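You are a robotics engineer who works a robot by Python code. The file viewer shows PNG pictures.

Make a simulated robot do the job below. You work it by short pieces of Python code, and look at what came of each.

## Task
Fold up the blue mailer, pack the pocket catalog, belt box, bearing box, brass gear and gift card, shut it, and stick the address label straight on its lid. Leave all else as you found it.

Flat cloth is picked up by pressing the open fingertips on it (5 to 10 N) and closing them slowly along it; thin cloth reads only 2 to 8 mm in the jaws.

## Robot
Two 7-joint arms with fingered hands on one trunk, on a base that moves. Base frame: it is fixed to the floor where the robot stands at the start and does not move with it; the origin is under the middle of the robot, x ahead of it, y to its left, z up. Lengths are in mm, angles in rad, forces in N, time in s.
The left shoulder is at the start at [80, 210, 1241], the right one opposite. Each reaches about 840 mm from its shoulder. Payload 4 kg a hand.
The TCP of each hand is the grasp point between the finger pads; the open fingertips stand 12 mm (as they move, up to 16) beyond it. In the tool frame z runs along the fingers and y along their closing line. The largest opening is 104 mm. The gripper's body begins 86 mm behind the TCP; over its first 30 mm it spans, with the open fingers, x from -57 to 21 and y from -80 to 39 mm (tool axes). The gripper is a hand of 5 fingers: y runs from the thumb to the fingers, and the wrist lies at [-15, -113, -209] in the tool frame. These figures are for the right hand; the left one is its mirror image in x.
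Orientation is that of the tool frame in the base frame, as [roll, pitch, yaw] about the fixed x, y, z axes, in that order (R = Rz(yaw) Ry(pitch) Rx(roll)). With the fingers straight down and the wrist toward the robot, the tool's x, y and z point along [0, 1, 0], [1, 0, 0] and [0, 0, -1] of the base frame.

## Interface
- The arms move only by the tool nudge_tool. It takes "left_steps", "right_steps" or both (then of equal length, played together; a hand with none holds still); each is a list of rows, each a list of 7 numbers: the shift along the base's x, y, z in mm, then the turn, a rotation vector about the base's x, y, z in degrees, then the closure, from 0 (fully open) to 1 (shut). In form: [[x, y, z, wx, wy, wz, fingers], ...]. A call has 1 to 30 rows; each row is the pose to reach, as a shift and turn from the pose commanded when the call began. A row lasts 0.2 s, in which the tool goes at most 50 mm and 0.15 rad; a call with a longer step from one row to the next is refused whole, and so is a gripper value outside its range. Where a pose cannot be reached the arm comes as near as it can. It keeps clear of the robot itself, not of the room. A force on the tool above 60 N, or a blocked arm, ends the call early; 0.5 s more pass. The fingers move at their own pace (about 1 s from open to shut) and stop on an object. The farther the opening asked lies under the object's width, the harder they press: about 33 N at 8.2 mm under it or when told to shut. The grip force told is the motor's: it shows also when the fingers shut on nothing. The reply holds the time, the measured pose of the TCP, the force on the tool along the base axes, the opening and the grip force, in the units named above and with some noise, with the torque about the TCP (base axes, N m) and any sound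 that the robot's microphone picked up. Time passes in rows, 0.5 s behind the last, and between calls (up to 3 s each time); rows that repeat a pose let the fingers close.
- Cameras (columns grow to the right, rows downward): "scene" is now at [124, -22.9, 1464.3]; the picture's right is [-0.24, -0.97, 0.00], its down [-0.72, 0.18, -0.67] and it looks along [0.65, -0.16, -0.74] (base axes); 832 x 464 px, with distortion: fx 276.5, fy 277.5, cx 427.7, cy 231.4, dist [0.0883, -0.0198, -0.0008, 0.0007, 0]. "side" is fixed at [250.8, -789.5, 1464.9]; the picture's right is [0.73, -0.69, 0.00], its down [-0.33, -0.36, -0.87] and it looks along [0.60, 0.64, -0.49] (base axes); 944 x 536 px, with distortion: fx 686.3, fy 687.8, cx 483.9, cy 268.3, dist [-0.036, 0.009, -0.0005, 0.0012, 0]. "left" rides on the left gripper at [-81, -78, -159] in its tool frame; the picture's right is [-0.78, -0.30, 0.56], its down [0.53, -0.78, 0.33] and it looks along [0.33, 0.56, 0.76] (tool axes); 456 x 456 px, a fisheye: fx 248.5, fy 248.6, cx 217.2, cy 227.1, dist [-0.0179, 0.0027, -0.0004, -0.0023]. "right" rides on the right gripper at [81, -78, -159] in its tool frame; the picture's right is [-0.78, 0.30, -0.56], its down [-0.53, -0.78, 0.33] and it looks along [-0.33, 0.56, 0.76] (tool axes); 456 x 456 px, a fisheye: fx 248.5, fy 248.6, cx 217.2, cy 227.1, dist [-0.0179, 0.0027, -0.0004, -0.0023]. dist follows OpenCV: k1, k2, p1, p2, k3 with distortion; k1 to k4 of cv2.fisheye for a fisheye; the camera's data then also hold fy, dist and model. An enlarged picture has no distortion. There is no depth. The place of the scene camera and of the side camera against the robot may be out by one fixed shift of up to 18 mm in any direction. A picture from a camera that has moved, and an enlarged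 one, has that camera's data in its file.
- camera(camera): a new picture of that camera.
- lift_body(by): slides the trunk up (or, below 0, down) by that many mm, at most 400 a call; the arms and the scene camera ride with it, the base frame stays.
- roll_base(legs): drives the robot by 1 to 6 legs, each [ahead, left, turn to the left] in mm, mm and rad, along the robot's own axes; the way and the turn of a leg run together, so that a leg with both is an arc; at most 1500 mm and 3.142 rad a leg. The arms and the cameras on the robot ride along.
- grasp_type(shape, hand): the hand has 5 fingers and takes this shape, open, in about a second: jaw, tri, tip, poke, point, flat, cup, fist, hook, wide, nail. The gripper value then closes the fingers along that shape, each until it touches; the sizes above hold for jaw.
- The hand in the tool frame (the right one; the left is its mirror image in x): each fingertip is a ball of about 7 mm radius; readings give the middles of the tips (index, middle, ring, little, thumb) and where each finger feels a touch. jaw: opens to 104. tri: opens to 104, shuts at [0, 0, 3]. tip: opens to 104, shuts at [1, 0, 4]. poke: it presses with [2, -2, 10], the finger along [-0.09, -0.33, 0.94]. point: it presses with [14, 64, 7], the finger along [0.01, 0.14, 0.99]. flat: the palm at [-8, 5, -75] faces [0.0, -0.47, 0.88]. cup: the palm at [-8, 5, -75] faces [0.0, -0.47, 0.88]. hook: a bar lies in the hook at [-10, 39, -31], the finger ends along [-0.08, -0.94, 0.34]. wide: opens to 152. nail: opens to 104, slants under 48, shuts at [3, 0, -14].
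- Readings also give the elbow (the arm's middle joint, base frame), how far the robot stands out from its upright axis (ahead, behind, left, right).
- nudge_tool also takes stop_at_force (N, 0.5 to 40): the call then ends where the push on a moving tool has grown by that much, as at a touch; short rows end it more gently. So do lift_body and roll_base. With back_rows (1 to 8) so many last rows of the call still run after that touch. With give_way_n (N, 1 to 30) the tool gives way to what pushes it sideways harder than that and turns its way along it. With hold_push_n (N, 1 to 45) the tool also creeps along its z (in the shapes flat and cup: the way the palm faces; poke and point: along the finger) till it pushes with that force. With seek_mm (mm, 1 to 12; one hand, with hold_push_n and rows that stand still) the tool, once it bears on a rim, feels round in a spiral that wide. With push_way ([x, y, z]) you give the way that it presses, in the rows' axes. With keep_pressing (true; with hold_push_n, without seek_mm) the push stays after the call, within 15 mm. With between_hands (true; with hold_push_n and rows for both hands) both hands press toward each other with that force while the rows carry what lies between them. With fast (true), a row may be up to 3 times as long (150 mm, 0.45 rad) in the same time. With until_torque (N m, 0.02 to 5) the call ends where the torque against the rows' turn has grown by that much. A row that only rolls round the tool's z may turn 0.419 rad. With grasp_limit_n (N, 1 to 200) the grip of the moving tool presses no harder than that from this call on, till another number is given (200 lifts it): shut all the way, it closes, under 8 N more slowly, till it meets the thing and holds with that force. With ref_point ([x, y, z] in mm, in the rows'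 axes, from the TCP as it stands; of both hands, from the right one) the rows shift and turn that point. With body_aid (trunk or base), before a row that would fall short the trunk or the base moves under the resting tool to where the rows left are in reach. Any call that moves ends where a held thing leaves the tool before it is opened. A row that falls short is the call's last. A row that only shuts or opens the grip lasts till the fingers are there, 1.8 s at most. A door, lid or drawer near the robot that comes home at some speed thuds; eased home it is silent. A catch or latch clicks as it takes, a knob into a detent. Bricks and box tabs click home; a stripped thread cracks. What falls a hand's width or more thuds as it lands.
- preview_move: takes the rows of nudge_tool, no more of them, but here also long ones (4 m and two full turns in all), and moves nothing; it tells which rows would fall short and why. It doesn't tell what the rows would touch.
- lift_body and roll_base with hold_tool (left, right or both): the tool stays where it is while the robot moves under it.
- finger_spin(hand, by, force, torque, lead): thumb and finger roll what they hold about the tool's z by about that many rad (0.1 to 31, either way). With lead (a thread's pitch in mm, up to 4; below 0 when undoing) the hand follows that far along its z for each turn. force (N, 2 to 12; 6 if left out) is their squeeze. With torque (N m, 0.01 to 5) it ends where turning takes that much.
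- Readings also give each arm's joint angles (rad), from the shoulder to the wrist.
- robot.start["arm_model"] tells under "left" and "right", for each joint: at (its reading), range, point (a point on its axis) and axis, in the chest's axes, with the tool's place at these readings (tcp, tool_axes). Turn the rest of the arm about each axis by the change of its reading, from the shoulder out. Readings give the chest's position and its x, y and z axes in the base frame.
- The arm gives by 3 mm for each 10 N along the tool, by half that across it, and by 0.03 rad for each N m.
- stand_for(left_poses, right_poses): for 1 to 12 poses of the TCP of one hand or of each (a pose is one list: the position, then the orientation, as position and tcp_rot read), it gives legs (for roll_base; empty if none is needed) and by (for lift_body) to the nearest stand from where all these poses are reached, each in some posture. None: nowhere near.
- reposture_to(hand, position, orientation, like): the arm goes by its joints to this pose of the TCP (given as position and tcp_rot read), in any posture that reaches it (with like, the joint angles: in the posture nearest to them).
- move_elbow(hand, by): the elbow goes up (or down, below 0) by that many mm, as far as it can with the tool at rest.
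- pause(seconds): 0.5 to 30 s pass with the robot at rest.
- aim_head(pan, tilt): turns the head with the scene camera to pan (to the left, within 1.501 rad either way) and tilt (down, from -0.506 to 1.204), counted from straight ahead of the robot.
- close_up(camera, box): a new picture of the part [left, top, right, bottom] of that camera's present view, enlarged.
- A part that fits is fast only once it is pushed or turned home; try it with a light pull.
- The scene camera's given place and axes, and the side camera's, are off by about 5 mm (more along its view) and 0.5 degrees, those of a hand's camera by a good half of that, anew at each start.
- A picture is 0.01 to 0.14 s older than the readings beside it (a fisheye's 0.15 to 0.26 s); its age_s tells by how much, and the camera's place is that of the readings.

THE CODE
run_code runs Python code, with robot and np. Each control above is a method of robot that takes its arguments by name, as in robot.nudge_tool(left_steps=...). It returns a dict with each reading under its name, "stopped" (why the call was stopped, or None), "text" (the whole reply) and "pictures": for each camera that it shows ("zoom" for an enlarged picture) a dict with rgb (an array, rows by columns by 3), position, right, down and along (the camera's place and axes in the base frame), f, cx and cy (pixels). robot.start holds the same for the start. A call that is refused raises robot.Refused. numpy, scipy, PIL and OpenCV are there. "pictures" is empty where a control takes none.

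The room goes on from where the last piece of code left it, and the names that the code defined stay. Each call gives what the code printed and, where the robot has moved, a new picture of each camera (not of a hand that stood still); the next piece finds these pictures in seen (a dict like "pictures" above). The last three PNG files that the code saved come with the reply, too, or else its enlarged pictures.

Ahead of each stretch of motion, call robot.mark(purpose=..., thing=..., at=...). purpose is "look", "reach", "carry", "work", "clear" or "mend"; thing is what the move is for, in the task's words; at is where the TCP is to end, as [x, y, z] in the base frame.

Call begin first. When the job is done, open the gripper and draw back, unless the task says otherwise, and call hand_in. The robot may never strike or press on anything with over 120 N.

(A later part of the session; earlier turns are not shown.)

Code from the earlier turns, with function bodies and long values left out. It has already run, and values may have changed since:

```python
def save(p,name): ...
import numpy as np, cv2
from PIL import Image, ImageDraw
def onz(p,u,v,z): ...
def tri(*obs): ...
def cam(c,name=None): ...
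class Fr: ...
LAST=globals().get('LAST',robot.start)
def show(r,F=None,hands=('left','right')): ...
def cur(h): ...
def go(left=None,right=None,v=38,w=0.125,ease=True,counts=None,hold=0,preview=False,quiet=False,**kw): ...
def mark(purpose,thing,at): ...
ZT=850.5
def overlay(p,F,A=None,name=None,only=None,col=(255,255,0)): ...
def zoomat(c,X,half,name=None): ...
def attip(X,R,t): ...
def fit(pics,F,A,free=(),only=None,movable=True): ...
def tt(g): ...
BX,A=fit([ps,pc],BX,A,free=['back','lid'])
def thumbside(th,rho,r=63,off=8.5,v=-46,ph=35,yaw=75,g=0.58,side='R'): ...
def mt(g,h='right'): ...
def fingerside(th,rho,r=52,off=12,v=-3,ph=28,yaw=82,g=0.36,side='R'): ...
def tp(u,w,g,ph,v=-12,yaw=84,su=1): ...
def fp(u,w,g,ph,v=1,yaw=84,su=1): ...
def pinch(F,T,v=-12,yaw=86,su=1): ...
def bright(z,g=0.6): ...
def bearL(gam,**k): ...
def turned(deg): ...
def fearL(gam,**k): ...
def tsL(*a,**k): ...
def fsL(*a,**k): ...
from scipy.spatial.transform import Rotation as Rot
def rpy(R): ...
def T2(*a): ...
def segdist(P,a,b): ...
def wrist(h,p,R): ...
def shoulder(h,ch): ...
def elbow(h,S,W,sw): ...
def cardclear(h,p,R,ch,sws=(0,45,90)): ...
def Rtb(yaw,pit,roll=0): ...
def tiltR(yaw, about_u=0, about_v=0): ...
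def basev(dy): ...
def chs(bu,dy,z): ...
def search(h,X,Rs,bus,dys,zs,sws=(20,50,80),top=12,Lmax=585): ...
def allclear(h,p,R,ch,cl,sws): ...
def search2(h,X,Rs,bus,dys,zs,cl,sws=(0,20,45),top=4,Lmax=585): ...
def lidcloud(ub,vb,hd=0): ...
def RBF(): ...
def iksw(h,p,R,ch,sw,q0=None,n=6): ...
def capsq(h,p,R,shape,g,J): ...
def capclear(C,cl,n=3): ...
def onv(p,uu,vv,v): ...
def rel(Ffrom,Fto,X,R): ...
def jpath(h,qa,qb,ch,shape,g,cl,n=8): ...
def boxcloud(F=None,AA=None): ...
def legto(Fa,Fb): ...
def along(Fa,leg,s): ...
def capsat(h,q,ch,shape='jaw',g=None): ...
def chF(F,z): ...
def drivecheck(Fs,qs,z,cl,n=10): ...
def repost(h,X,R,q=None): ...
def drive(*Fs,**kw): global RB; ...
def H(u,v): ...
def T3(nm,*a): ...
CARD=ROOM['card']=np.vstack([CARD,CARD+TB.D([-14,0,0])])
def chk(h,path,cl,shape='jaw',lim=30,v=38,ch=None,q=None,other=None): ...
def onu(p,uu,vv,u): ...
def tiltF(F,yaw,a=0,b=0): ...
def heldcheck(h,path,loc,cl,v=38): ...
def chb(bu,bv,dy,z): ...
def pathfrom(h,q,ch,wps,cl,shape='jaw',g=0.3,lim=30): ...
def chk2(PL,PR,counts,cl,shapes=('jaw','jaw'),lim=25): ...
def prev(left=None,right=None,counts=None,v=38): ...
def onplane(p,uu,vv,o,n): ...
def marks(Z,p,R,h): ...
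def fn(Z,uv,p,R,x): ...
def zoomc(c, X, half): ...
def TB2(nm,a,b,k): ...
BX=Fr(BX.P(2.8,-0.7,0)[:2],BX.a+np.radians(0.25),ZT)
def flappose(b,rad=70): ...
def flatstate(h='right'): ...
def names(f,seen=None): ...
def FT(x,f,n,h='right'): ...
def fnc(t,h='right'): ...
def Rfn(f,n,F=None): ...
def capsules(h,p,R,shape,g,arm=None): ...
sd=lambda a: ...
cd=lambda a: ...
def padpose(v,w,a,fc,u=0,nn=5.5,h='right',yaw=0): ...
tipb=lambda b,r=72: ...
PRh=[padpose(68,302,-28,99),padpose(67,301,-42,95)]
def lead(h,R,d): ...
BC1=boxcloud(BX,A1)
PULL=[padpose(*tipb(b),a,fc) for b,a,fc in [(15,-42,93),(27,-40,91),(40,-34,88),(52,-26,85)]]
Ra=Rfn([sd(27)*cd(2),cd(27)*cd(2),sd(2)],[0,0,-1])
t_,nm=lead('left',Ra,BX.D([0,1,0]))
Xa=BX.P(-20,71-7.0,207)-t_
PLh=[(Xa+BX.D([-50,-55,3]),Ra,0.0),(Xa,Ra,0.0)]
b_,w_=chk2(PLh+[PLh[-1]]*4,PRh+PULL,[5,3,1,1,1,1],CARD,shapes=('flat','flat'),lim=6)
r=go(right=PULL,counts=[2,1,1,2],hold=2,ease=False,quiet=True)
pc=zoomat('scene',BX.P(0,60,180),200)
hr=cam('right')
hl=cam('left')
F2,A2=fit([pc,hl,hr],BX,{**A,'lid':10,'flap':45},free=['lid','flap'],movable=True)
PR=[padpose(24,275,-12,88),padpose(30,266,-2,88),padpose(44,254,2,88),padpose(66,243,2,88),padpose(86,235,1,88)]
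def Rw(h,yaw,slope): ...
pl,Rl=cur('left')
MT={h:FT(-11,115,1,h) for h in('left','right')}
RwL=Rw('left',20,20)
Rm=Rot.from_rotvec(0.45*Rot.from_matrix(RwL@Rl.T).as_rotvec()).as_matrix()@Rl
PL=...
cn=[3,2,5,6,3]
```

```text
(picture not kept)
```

```python
RwL=Rw('left',45,25); Rm=Rot.from_rotvec(0.4*Rot.from_matrix(RwL@Rl.T).as_rotvec()).as_matrix()@Rl
PL=[(pl+BX.D([-22,-12,-14]),Rl,0.0),(pl+BX.D([-85,-35,-35]),Rl,0.0),(attip(BX.P(-150,25,170),Rm,MT['left']),Rm,0.0),(attip(BX.P(-200,60,168),RwL,MT['left']),RwL,0.0),(attip(BX.P(-198,105,165),RwL,MT['left']),RwL,0.0)]
cn=[3,2,5,6,3]
t=prev(PL,PR,counts=cn); print(t[:60]); b_,w_=chk2(PL,PR,cn,CARD,shapes=('flat','flat'),lim=25); ok,w2=chk('left',PL,boxcloud(BX,{**A,'lid':4,'flap':80}),shape='flat',lim=10)
if 'every row' in t and b_>22 and w2>8:
    r=go(left=PL,right=PR,counts=cn,hold=2,quiet=True); show(r,BX); flatstate('right')
    pc=zoomat('scene',BX.P(0,60,160),200); hr=cam('right'); hl=cam('left')
    F2,A2=fit([pc,hl,hr],BX,{**A,'lid':4,'flap':86},free=['lid','flap','wingL','wingR'],movable=True)
    Image.fromarray(np.hstack([overlay(hl,F2,A2),overlay(pc,F2,A2)[:456],overlay(hr,F2,A2)])).save('z1.png')
```

```text
every row is in reach
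left fingertips at the last pose, as n
rows 22 between (34, 'camera', 'camera') {'left': (167, 'little'), 'right': (333, 'thumbtip')} {'left': ([0.97, 1.5, -2.27, 1.14, 0.17, 1.01, 2.79], [-849.0, -260.0, 469.0]), 'right': ([0.08, 0.32, -0.93, 1.7, -0.65, -1.15, 0.97], [-162.0, -110.0, 190.0])}
rows 18 worst (13, 'indextip') end q [0.97, 1.5, -2.27, 1.14, 0.17, 1.01, 2.79] elbow [-849. -260.  469.]
t 330.0 stopped: None
  left tcp [-200.1    7.6  209.9] F [0.6 0.3 0.1] T [0.03, 0.05, 0.01] gap 0.0 grip 0.1 q [0.91, 1.58, -2.41, 1.16, 0.38, 1.03, 2.67]
  right tcp [-12.6  29.1 168.4] F [ 0.3 -1.4  2.9] T [0.17, -0.07, 0.1] gap 95.9 grip 0.0 q [0.25, 1.2, -1.94, 1.71, -0.03, -1.47, 1.84]
   | left_mean force: [-0.05, -0.06, -0.18]
   | right_mean force: [-1.06, -0.15, 2.97]
   | right_touch: [-, -, -, [-55.5, 72.9, -32.1], [40.5, 61.3, -42.4]]
   | left joints allow a turn about the tool's z of: [1.222, -0.349]
   | right joints allow a turn about the tool's z of: [1.571, -6.283]
right tips [[12.3, 104.9, 2.7], [-10.8, 115.5, 2.0], [-33.8, 105.4, 0.0], [-54.8, 80.7, 1.0], [40.6, 58.6, -0.4]]
  touch [None, None, None, [-55.5, 80.1, 5.9], [40.5, 65.0, 2.2]] [[42.7, 77.5, 231.8], [-53.2, 61.9, 235.3]]
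shift [-5.4 10.1] turn -0.52 {'lid': np.float64(-13.4), 'flap': np.float64(104.8), 'wingL': np.float64(-4.6), 'wingR': np.float64(7.8)} inliers 0.23
at 330 s; pictures: scene, right, left, side, z1.png
```

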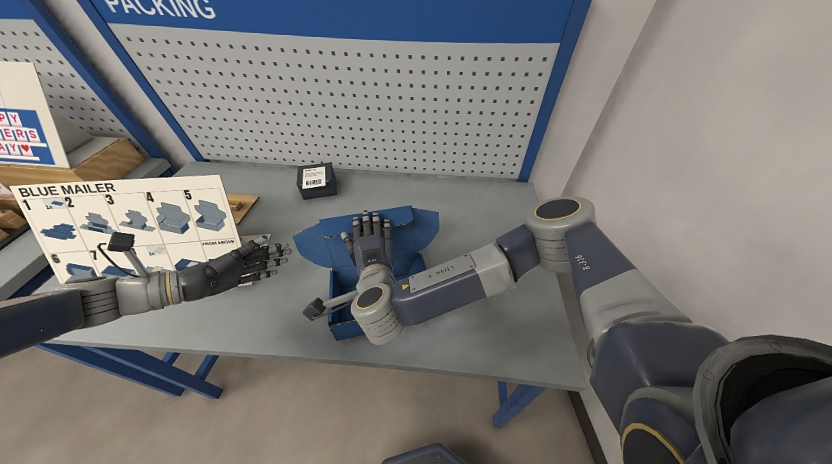

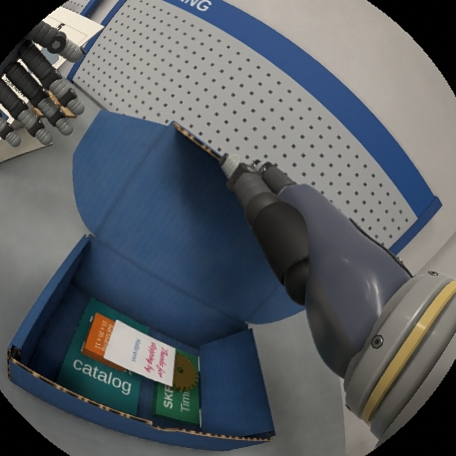

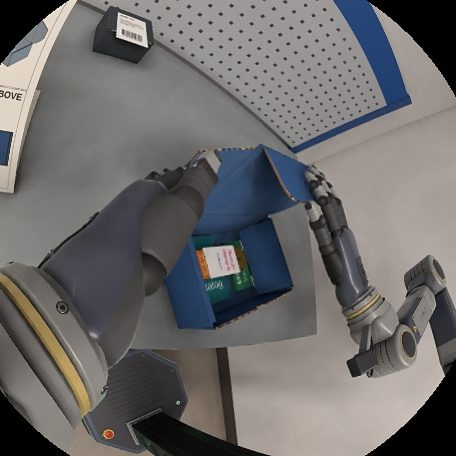

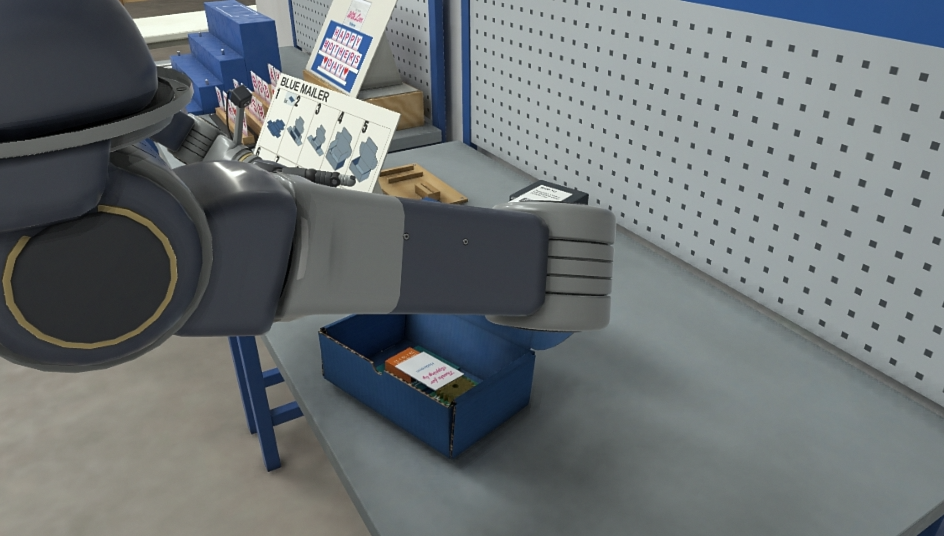

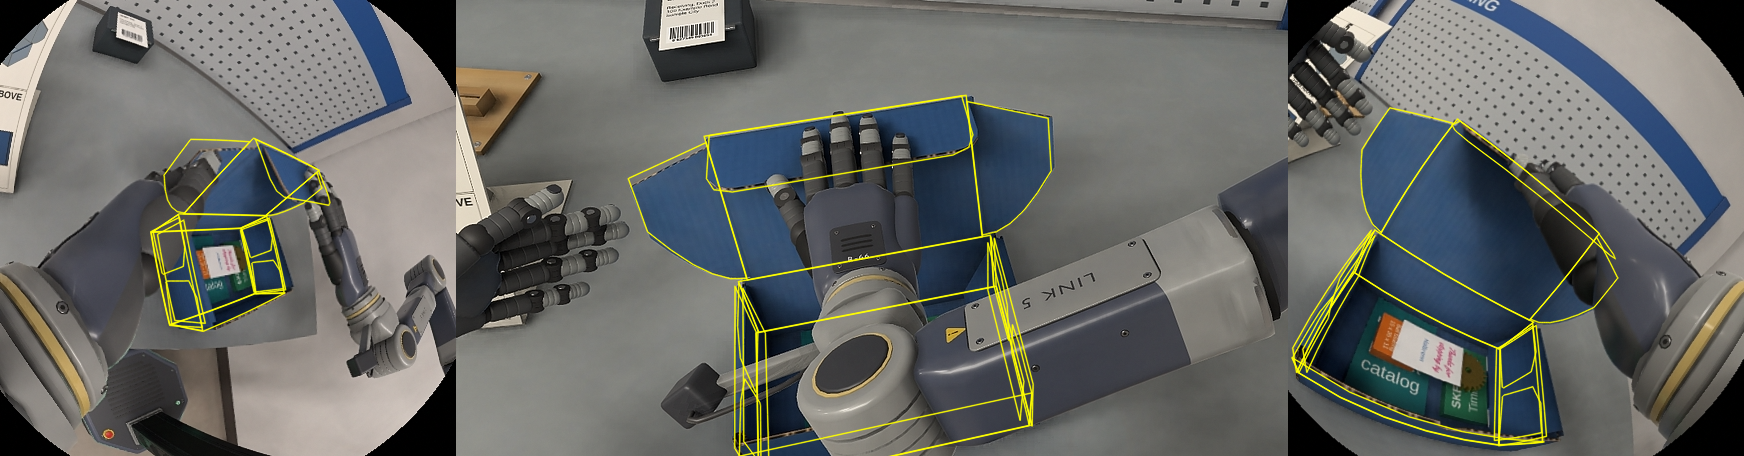

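```python
pr,Rr=cur('right'); pl,Rl=cur('left')
SL=25
def wpose(h,u,v,w,yaw,slope,dpad,F=None):
    # pad point lying dpad (horizontally) short of the middle fingertip, at the middle tip's height, goes to (u,v,w)
    R=Rw(h,yaw,slope); s=1 if h=='left' else -1
    hd=BX.D([s*cd(yaw),sd(yaw),0]); X=BX.P(-s*u,v,w)+hd*dpad
    return attip(X,R,FT(-11,115,7.5,h)),R,0.0
sbR=wpose('right',208,92,183,72,SL,24); sbL=wpose('left',208,92,183,72,SL,24)
Rm=Rot.from_rotvec(0.45*Rot.from_matrix(sbR[1]@Rr.T).as_rotvec()).as_matrix()@Rr
PR=[(pr+BX.D([0,-42,2]),Rr,0.0),(pr+BX.D([5,-55,55]),Rr,0.0),(attip(BX.P(195,50,290),Rm,MT['right']),Rm,0.0),sbR]
PL=[(pl,Rl,0.0),(pl,Rl,0.0),(pl,Rl,0.0),sbL]
cn=[4,3,7,7]
t=prev(PL,PR,counts=cn); print(t[:200]); A3={**A,'lid':2,'flap':64}; BC3=boxcloud(BX,A3)
chk2(PL,PR,cn,CARD,shapes=('flat','flat')); chk('right',PR[1:],BC3,shape='flat',lim=12); chk('left',PL[3:],BC3,shape='flat',lim=10)
Image.fromarray(np.zeros((8,8,3),np.uint8)).save('z1.png')
```

```text
every row is in reach
left fingertips at the last pose, as now bent (base frame): [[784.0, 9.0, 1059.0], [786.0, 13.0, 1033.0], [769.0, 17.0, 1017.0], [737.0, 24.0, 1008.0], [757.0, 20.0, 1104.0]]
rig
rows 22 between (145, 'indextip', 'thumbtip') {'left': (167, 'little'), 'right': (335, 'thumbtip')} {'left': ([1.12, 1.54, -2.21, 1.63, 0.73, 0.32, 2.4], [-856.0, -305.0, 476.0]), 'right': ([0.95, 0.34, -0.66, 1.62, 1.22, -1.23, 0.72], [-97.0, -133.0, 187.0])}
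[-502.  150.  182.] [(-9, 'middle'), (-8, 'little')] 0 0 None
[-491.  126.  208.] [(7, 'littletip'), (8, 'little')] 0 0 None
rows 16 worst (-9, 'middle') end q [1.01, 0.36, -0.74, 1.62, 1.24, -1.21, 0.73] elbow [ -89. -132.  189.]
rows 5 worst (22, 'indextip') end q [1.12, 1.54, -2.21, 1.63, 0.72, 0.31, 2.41] elbow [-856. -306.  476.]
at 330 s; pictures: scene, side, z1.png
```

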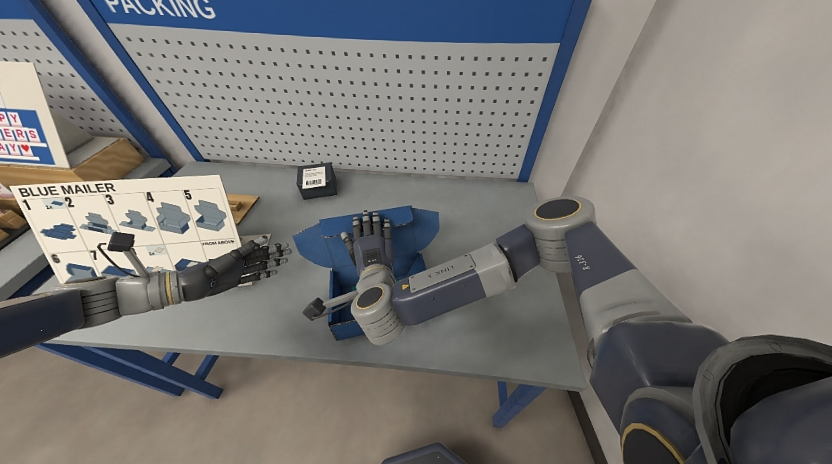

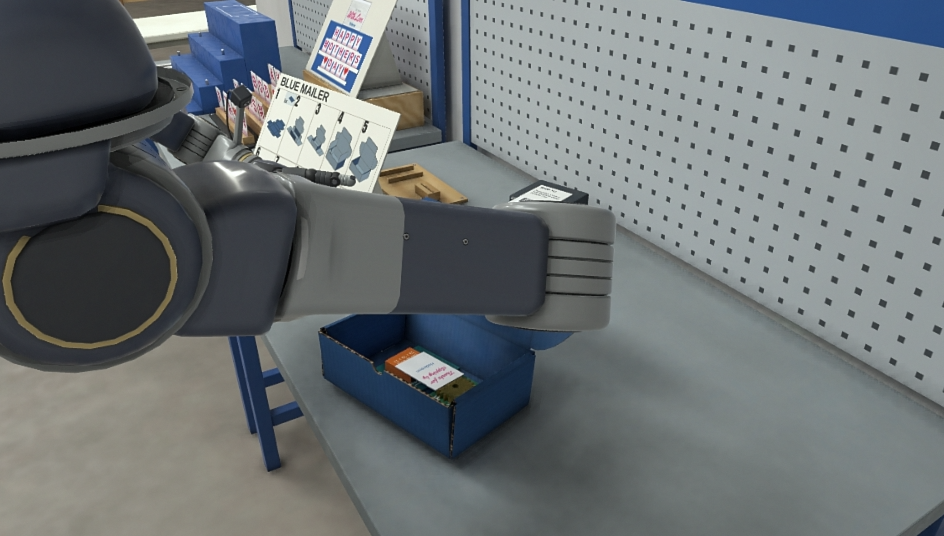

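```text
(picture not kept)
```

```python
mark('reach','blue mailer lid wings',sbR[0])
r=go(left=PL,right=PR,counts=cn,quiet=True); show(r,BX)
def refit(free,guess={},movable=True,commit=True,name='z1.png',c=(0,40,130),half=230,cams=('left','right')):
    global BX,A
    pc=zoomat('scene',BX.P(c),half); hs=[cam(h) for h in cams]; ps=zoomat('side',BX.P(c),half)
    F2,A2=fit([pc]+hs,BX,{**A,**guess},free=free,movable=movable)
    ims=[overlay(pc,F2,A2)[:456]]+[overlay(x,F2,A2) for x in hs]
    Image.fromarray(np.hstack(ims)).save(name)
    if commit: BX,A=F2,A2
    return F2,A2
BX0=BX; F2,A2=refit(['lid','flap','wingL','wingR'],{'lid':0,'flap':64},commit=False)
```

```text
t 334.9 stopped: None
  left tcp [-162.    28.1  228.5] F [-0.6  0.6  0.8] T [-0.0, -0.04, -0.03] gap 0.0 grip 0.0 q [1.15, 1.48, -2.18, 1.63, 0.6, 0.29, 2.48]
  right tcp [165.4  26.4 228.5] F [ 0.5 -0.5 -0.5] T [0.02, -0.01, -0.02] gap 95.9 grip 0.0 q [1.05, 1.63, -2.36, 1.62, 1.0, 0.45, 2.22]
   | left joints allow a turn about the tool's z of: [2.269, -0.175]
   | right joints allow a turn about the tool's z of: [0.0, -2.094]
shift [0.7 2.2] turn -0.73 {'lid': np.float64(2.1), 'flap': np.float64(64.7), 'wingL': np.float64(3.5), 'wingR': np.float64(-4.5)} inliers 0.24
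at 335 s; pictures: scene, right, left, side, z1.png
```

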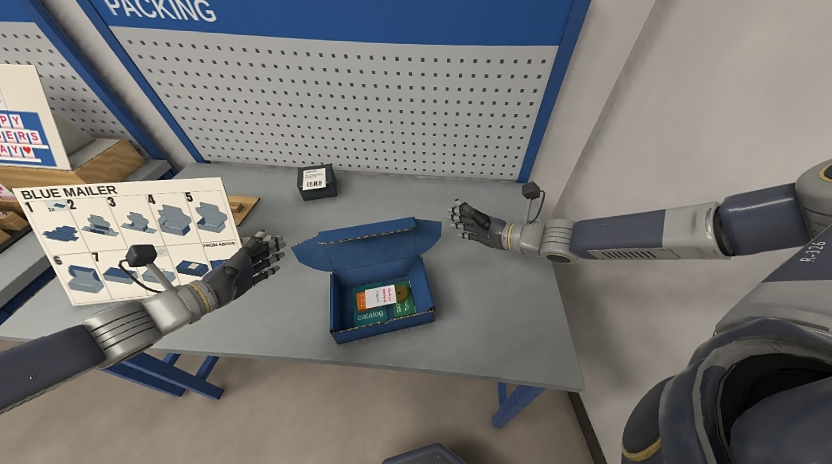

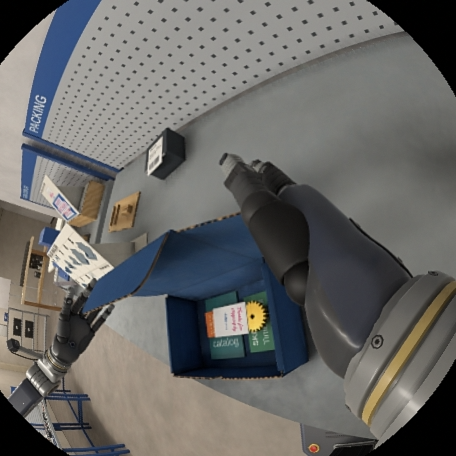

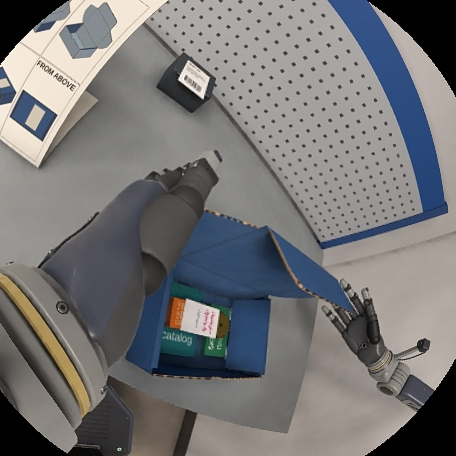

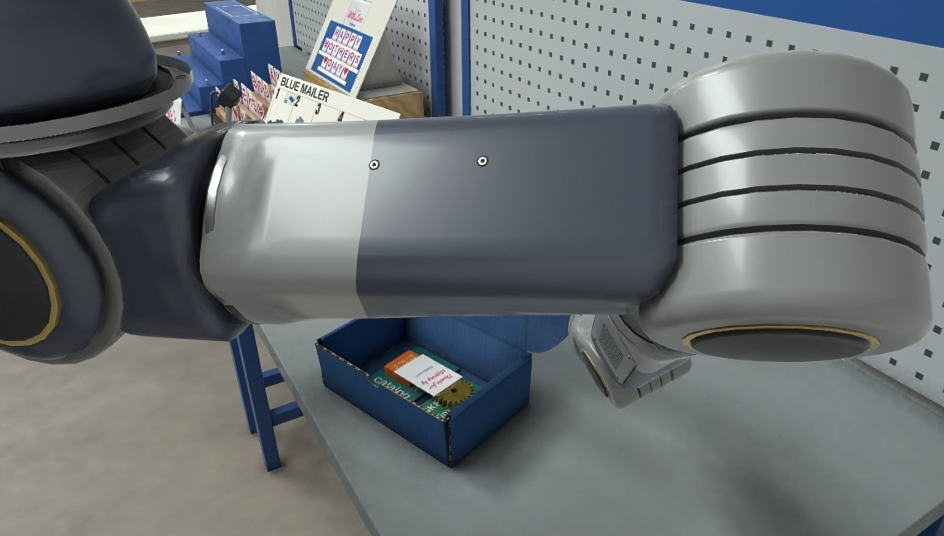

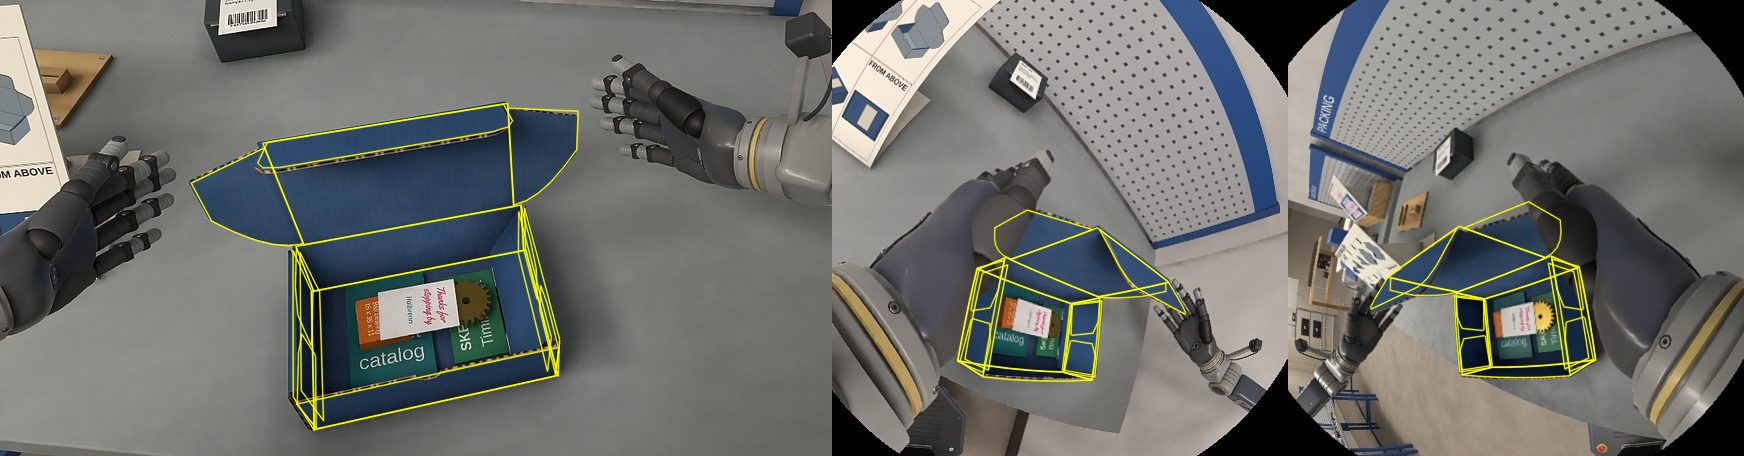

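```python
W_={}
for nm,X,c in [('R',BX.P(180,88,199),'left'),('L',BX.P(-180,88,199),'right')]:
    W_[nm]=(zoomc('scene',X,45),zoomc(c,X,45),zoomc('right' if c=='left' else 'left',BX.P(108 if nm=='R' else -108,91,229),45))
ims=[np.hstack([bright(z)[:456] for z in W_[nm][:2]]) for nm in 'LR']
Image.fromarray(np.vstack(ims)).save('z1.png')
V0=90.
def sq(h,al,w=None,ex=0):
    yaw=np.interp(al,[20,50,75,98],[72,80,89,97]); w=np.interp(al,[0,98],[185,180]) if w is None else w
    return wpose(h,110.4+70*cd(al)+1.5*sd(al)-2+ex,V0-70*sd(al),w,yaw,SL,56)
ALS=[10,22,34,46,59,72,85,98]
def lower(h,phi,bias,rot=0):
    p,R,_=sq(h,98); s=1 if h=='right' else -1
    Hh=np.array([84.,80]); C0=np.array([V0-27,178.]); r_=C0-Hh; th=np.radians(93-phi)
    Hn=np.array([np.interp(93-phi,[0,25],[84,78]),80]); r2=np.array([[np.cos(th),-np.sin(th)],[np.sin(th),np.cos(th)]])@r_
    C=Hn+r2*(1-bias/np.linalg.norm(r2)); Rx=Rot.from_rotvec(np.radians(rot)*BX.D([1,0,0])).as_matrix()
    c0=BX.P(s*108,*C0); return BX.P(s*108,*C)+Rx@(p-c0),Rx@R,0.0
PH=[(84,1,0),(75,2,0),(66,3,0),(58,4,0),(50,5,0),(42,5,0)]
S={h:[sq(h,0,ex=8)]+[sq(h,a_) for a_ in ALS]+[lower(h,*x) for x in PH] for h in('left','right')}
print(prev(S['left'],S['right'],counts=[2]+[1]*14)[:500].split('left fingertips')[0]); chk2(S['left'],S['right'],[2]+[1]*14,CARD,shapes=('flat','flat'))
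```

```text
every row is in reach

rows 17 between (160, 'flange', 'flange') {'left': (170, 'middletip'), 'right': (470, 'middletip')} {'left': ([1.58, 0.57, -2.43, 1.97, -0.6, -0.65, 2.86], [-717.0, -396.0, 237.0]), 'right': ([1.6, 0.59, -2.44, 1.98, -0.6, -0.63, 2.86], [19.0, -155.0, 241.0])}
at 335 s; pictures: scene, side, z1.png
```

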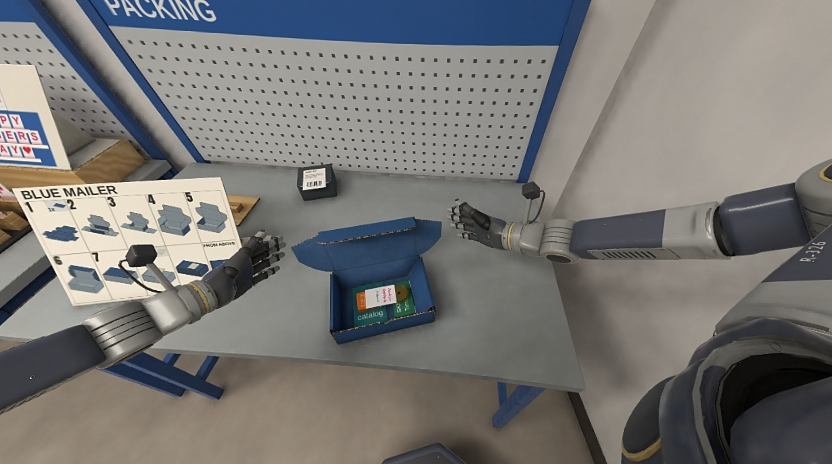

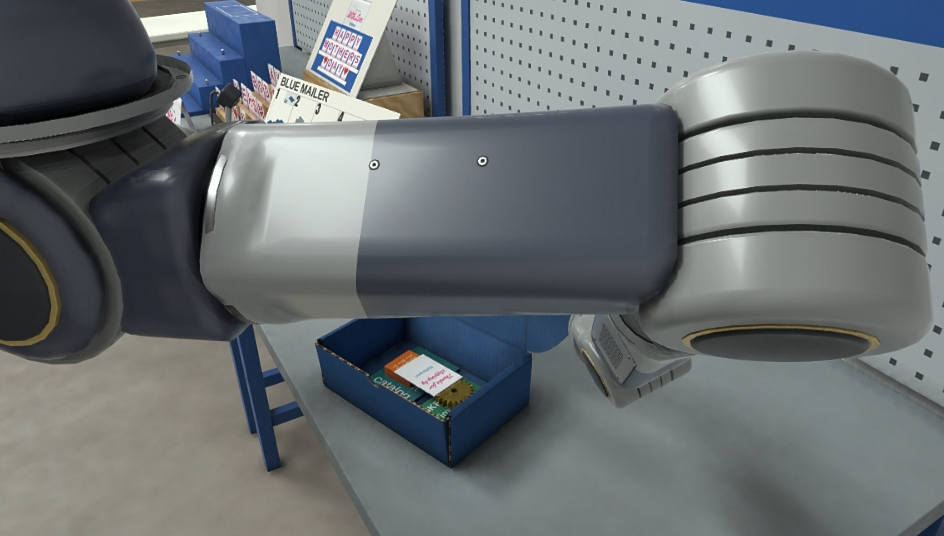

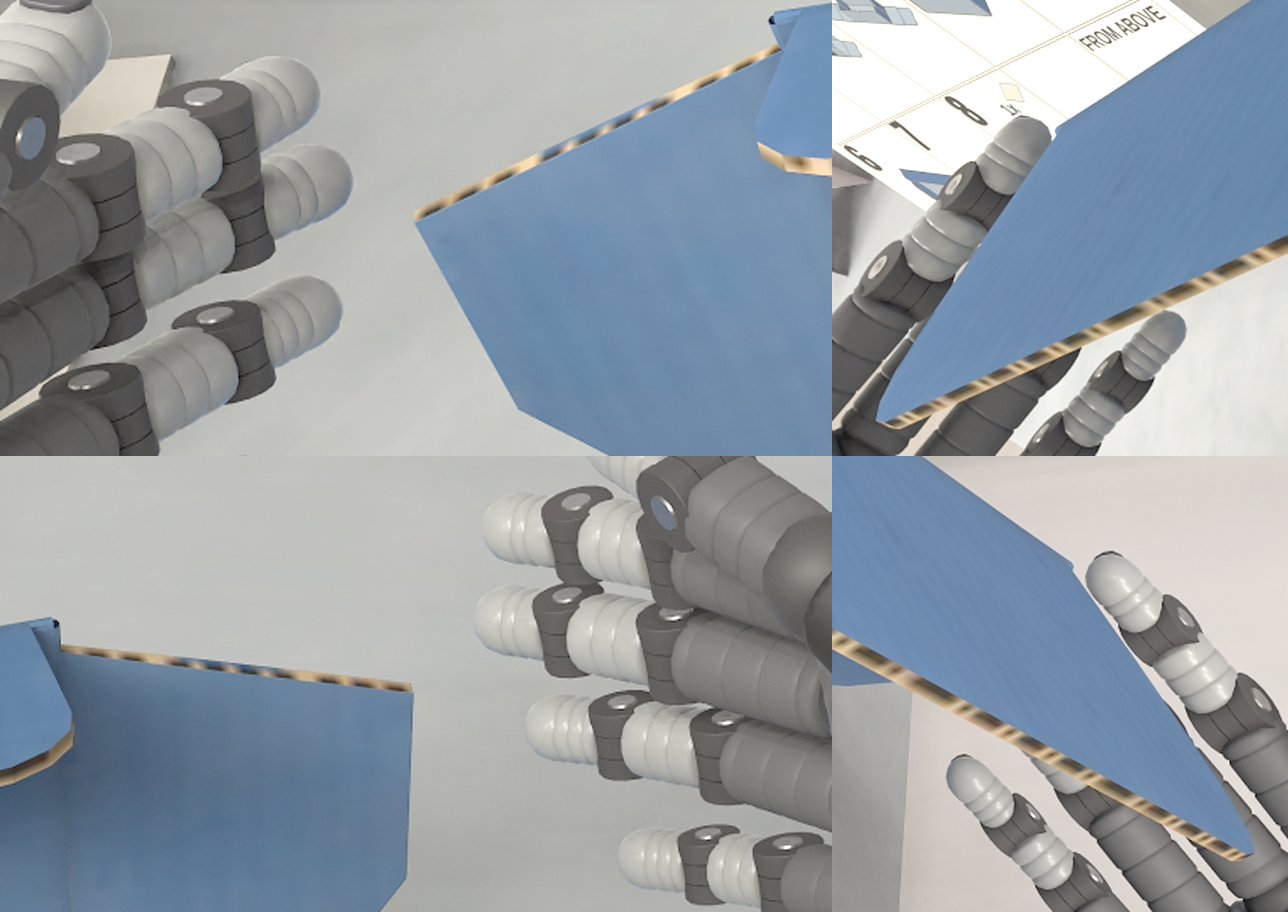

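```python
print('L tip',BX.inv(onz(W_['L'][0],416,216,ZT+199)).round(1),'lid corner',BX.inv(onz(W_['L'][0],772,20,ZT+229)).round(1),'low',BX.inv(onz(W_['L'][0],520,407,ZT+145)).round(1))
print('R tip',BX.inv(onz(W_['R'][0],413,688-456,ZT+199)).round(1),'lid corner',BX.inv(onz(W_['R'][0],57,624-456,ZT+229)).round(1),'low',BX.inv(onz(W_['R'][0],406,878-456,ZT+145)).round(1))
for h,k,uv in [('left','L',(312,181)),('right','R',(510,621-456))]:
    p,R=cur(h); X=p+R@FT(-11,115,1,h); print(h,BX.inv(X).round(1),BX.inv(onz(W_[k][0],*uv,X[2])).round(1))
for k,c,uv in [('L','right',(1057-832,130)),('R','left',(1073-832,566-456))]:
    X,e=tri((W_[k][1],*uv),(W_[k][0],*((772,20) if k=='L' else (57,624-456)))); print(k,BX.inv(X).round(1),e)
```

```text
L tip [-179.9   91.2  199. ] lid corner [-111.9   93.8  229. ] low [-180.1   89.7  145. ]
R tip [179.2  87.6 199. ] lid corner [110.5  91.6 229. ] low [179.3  85.5 145. ]
left [-204.1  116.9  182.9] [-205.3  119.   182.9]
right [206.5 115.6 182.5] [208.5 116.5 182.5]
L [-111.1   90.1  230.4] [1.7, 1.7]
R [110.3  91.5 231.4] [1.6, 1.6]
at 335 s; pictures: none, as the robot has not moved
```

```python
V0=88.
S={h:[sq(h,0,ex=9)]+[sq(h,a_) for a_ in (3,12,23,34,46)] for h in('left','right')}
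mark('work','blue mailer lid wings',sq('right',98)[0])
r=go(left=S['left'],right=S['right'],counts=[3,2,1,1,1,1],hold=2,ease=False,quiet=True); show(r,BX); flatstate('left'); flatstate('right')
F2,A2=refit(['lid','wingL','wingR'],{'lid':3,'flap':64.7,'wingL':42,'wingR':42},commit=False)
```

```text
t 337.6 stopped: None
  left tcp [-105.9   12.2  227.9] F [-5.4  0.   0.5] T [-0.04, 0.18, 0.19] gap 0.0 grip 0.0 q [1.25, 1.14, -1.98, 1.86, 0.51, -0.2, 2.31]
  right tcp [103.4  12.6 227.9] F [ 5.3 -0.3 -0.2] T [-0.02, -0.31, -0.12] gap 95.9 grip 0.0 q [1.32, 1.03, -1.91, 1.85, 0.91, -0.28, 1.81]
   | left_mean force: [-0.58, 6.24, -0.43]
   | left_touch: [-, -, [32.4, 73.2, -41.2], [53.0, 82.0, -36.4], -]
   | right_mean force: [0.31, -6.1, -0.33]
   | right_touch: [-, -, -, [-53.8, 57.1, -49.1], -]
   | left joints allow a turn about the tool's z of: [6.283, -0.524]
   | right joints allow a turn about the tool's z of: [2.793, -6.283]
left tips [[11.6, 103.0, 6.1], [-11.0, 115.7, 2.2], [-32.1, 106.3, 0.0], [-55.8, 79.5, 0.1], [40.6, 58.3, 0.0]]
  touch [None, None, [-32.4, 76.1, -2.3], [-53.0, 86.1, -2.2], None] [[-171.4, 51.7, 180.4], [-171.6, 52.1, 157.5]]
right tips [[12.3, 104.2, 1.1], [-10.8, 115.5, 2.0], [-33.2, 105.0, 1.5], [-55.2, 80.2, 0.5], [41.5, 57.5, 0.3]]
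  touch [None, None, None, [-53.8, 58.2, -1.7], None] [[172.8, 26.9, 168.3]]
shift [  7.3 -12. ] turn -4.83 {'lid': np.float64(-2.6), 'wingL': np.float64(51.2), 'wingR': np.float64(88.9)} inliers 0.18
at 338 s; pictures: scene, right, left, side, z1.png
```

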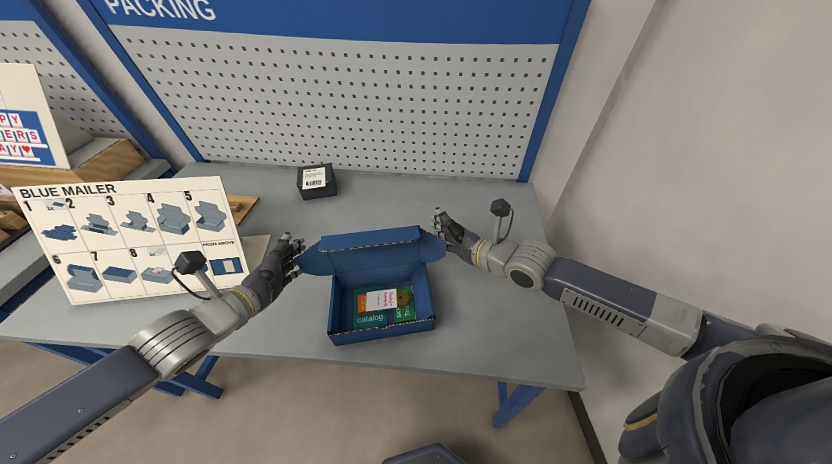

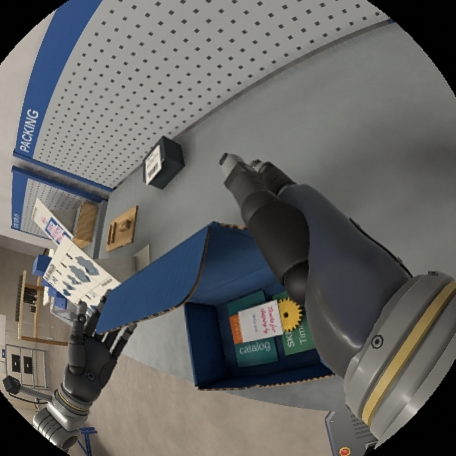

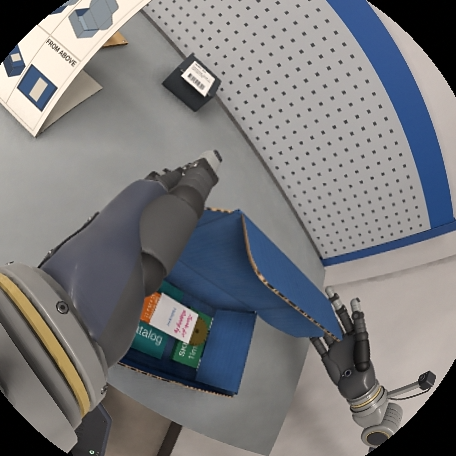

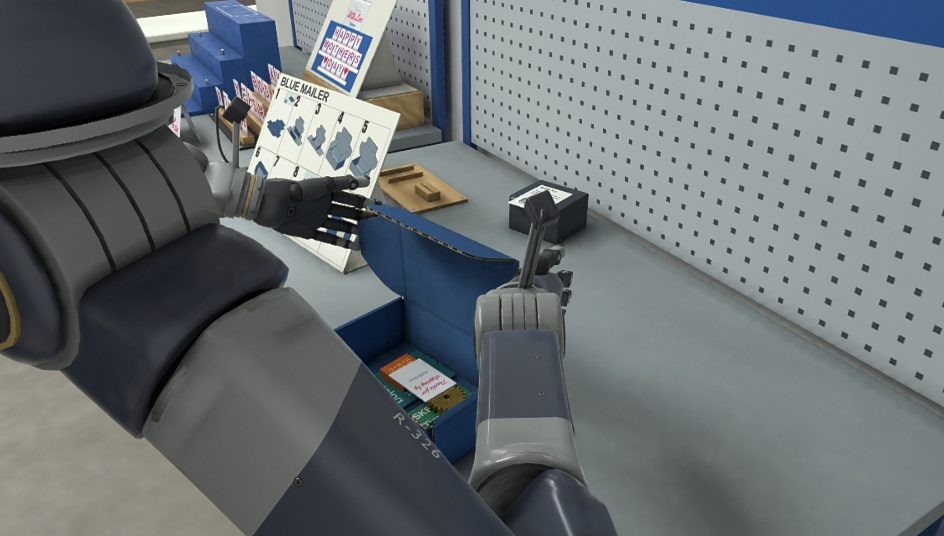

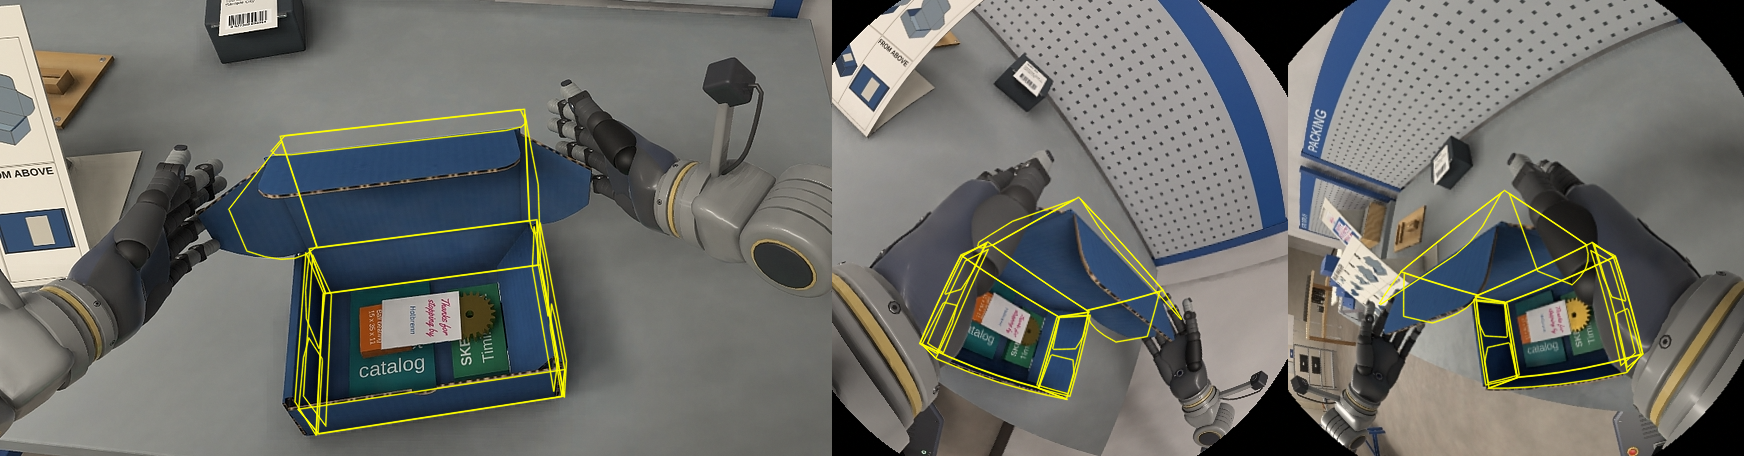

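```python
G0=Fr(BX.P(0,-4,0)[:2],BX.a-np.radians(4),ZT)
pc=zoomat('scene',BX.P(0,40,130),230); hs=[cam('left'),cam('right')]; ps=zoomat('side',BX.P(0,40,130),200)
F2,A2=fit([pc,ps]+hs,G0,{**A,'lid':17,'flap':64.7,'wingL':22,'wingR':28},free=['back','lid','wingL','wingR'],movable=True)
print(BX.inv(F2.P(0,0,0)).round(1),np.degrees(F2.a-BX.a))
Image.fromarray(np.hstack([overlay(pc,F2,A2)[:456]]+[overlay(x,F2,A2) for x in hs])).save('z1.png')
zr=zoomc('left',BX.P(172,40,170),60); zl=zoomc('right',BX.P(-172,55,170),60); a=zoomc('scene',BX.P(172,40,170),50); b=zoomc('scene',BX.P(-172,55,170),50)
Image.fromarray(np.vstack([np.hstack([bright(zl),bright(b)[:456]]),np.hstack([bright(zr),bright(a)[:456]])])).save('z2.png')
```

```text
shift [-4.  -4.8] turn -1.77 {'back': np.float64(86.0), 'lid': np.float64(7.4), 'wingL': np.float64(28.9), 'wingR': np.float64(26.6)} inliers 0.25
[-4.3 -8.5  0. ] -5.766541147169576
at 338 s; pictures: z1.png, z2.png
```

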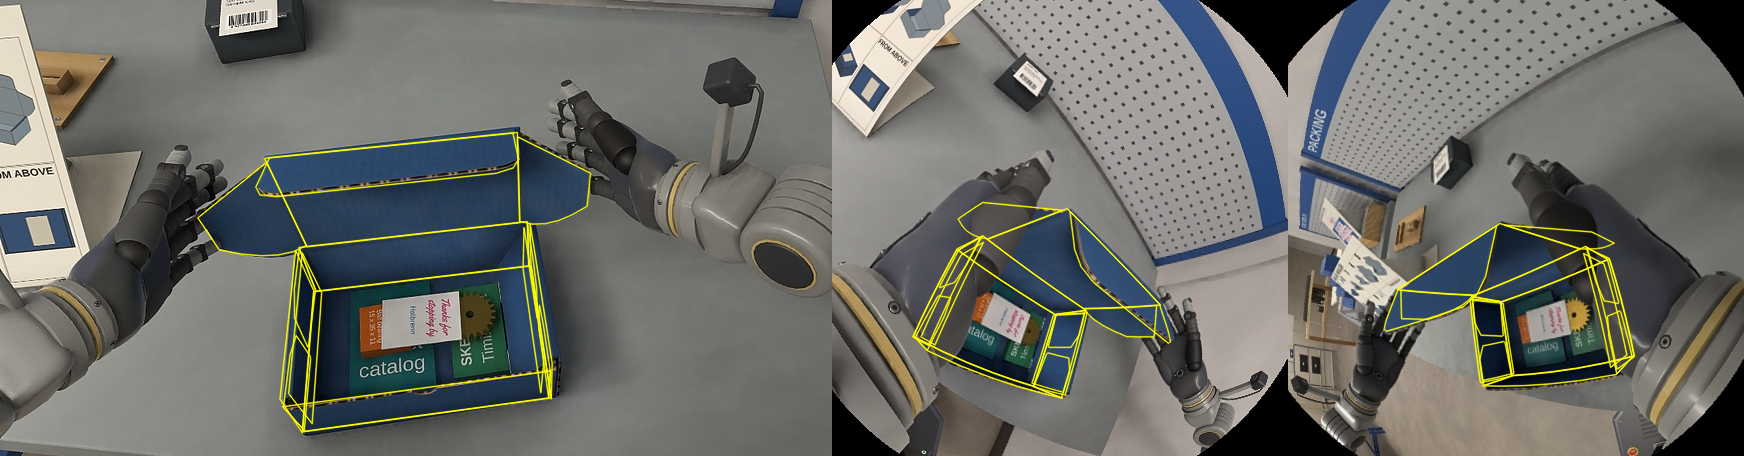

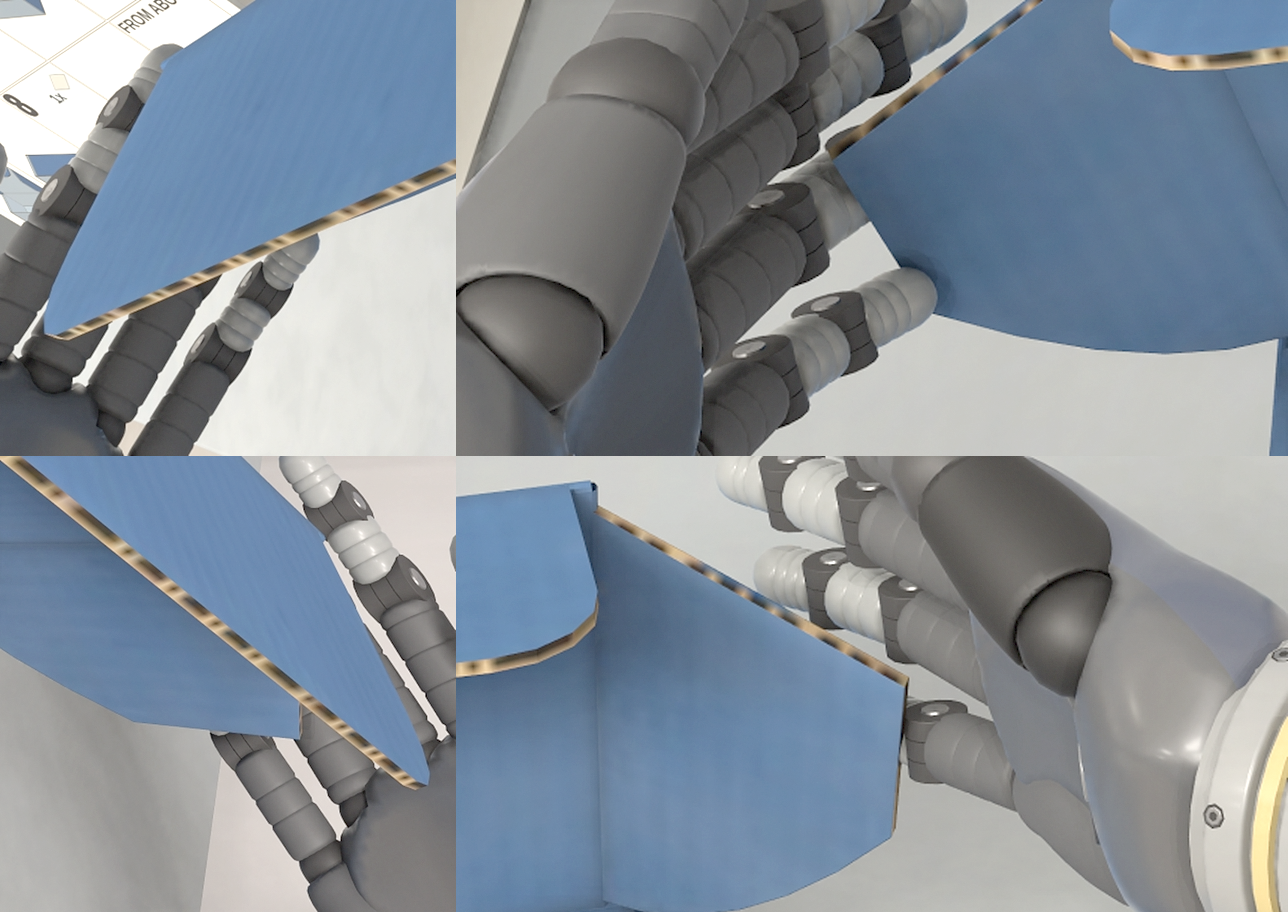

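```python
import inspect
pc=zoomat('scene',BX.P(0,40,130),230); ps=zoomat('side',BX.P(0,40,130),260)
pl=cam('left'); pr=cam('right')
save(pc,'z1.png')
Image.fromarray(np.hstack([pl['rgb'],pr['rgb']]).astype(np.uint8)).resize((1368,684),Image.LANCZOS).save('z2.png')
save(ps,'z3.png')
for h in ('left','right'): flatstate(h); print(BX.inv(cur(h)[0]).round(1), LAST[h+'_force'] if h+'_force' in LAST else None)
print(LAST.keys())
```

```text
left tips [[11.6, 103.0, 6.1], [-11.0, 115.7, 2.2], [-32.1, 106.3, 0.0], [-55.8, 79.5, 0.1], [40.6, 58.3, 0.0]]
  touch [None, None, [-32.4, 76.1, -2.3], [-53.0, 86.1, -2.2], None] [[-171.4, 51.7, 180.4], [-171.6, 52.1, 157.5]]
[-105.9   12.2  227.9] None
right tips [[12.3, 104.2, 1.1], [-10.8, 115.5, 2.0], [-33.2, 105.0, 1.5], [-55.2, 80.2, 0.5], [41.5, 57.5, 0.3]]
  touch [None, None, None, [-53.8, 58.2, -1.7], None] [[172.8, 26.9, 168.3]]
[103.4  12.6 227.9] None
dict_keys(['stopped', 'text', 't', 'left_position', 'left_tcp_rot', 'left_wrist_force', 'left_mean force', 'left_ft_torque', 'left_finger_gap', 'left_grip_force', 'left_shape', 'left_fingertips', 'left_touch', 'left_joint angles', 'left_elbow', 'right_position', 'right_tcp_rot', 'right_wrist_force', 'right_mean force', 'right_ft_torque', 'right_finger_gap', 'right_grip_force', 'right_shape', 'right_fingertips', 'right_touch', 'right_joint angles', 'right_elbow', "left joints allow a turn about the tool's z of", "right joints allow a turn about the tool's z of", 'trunk travel left (down, up)', 'robot x, y, heading', 'stands out', 'chest position', 'chest axes', 'head pan, tilt', 'pictures'])
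at 338 s; pictures: z1.png, z2.png, z3.png
```

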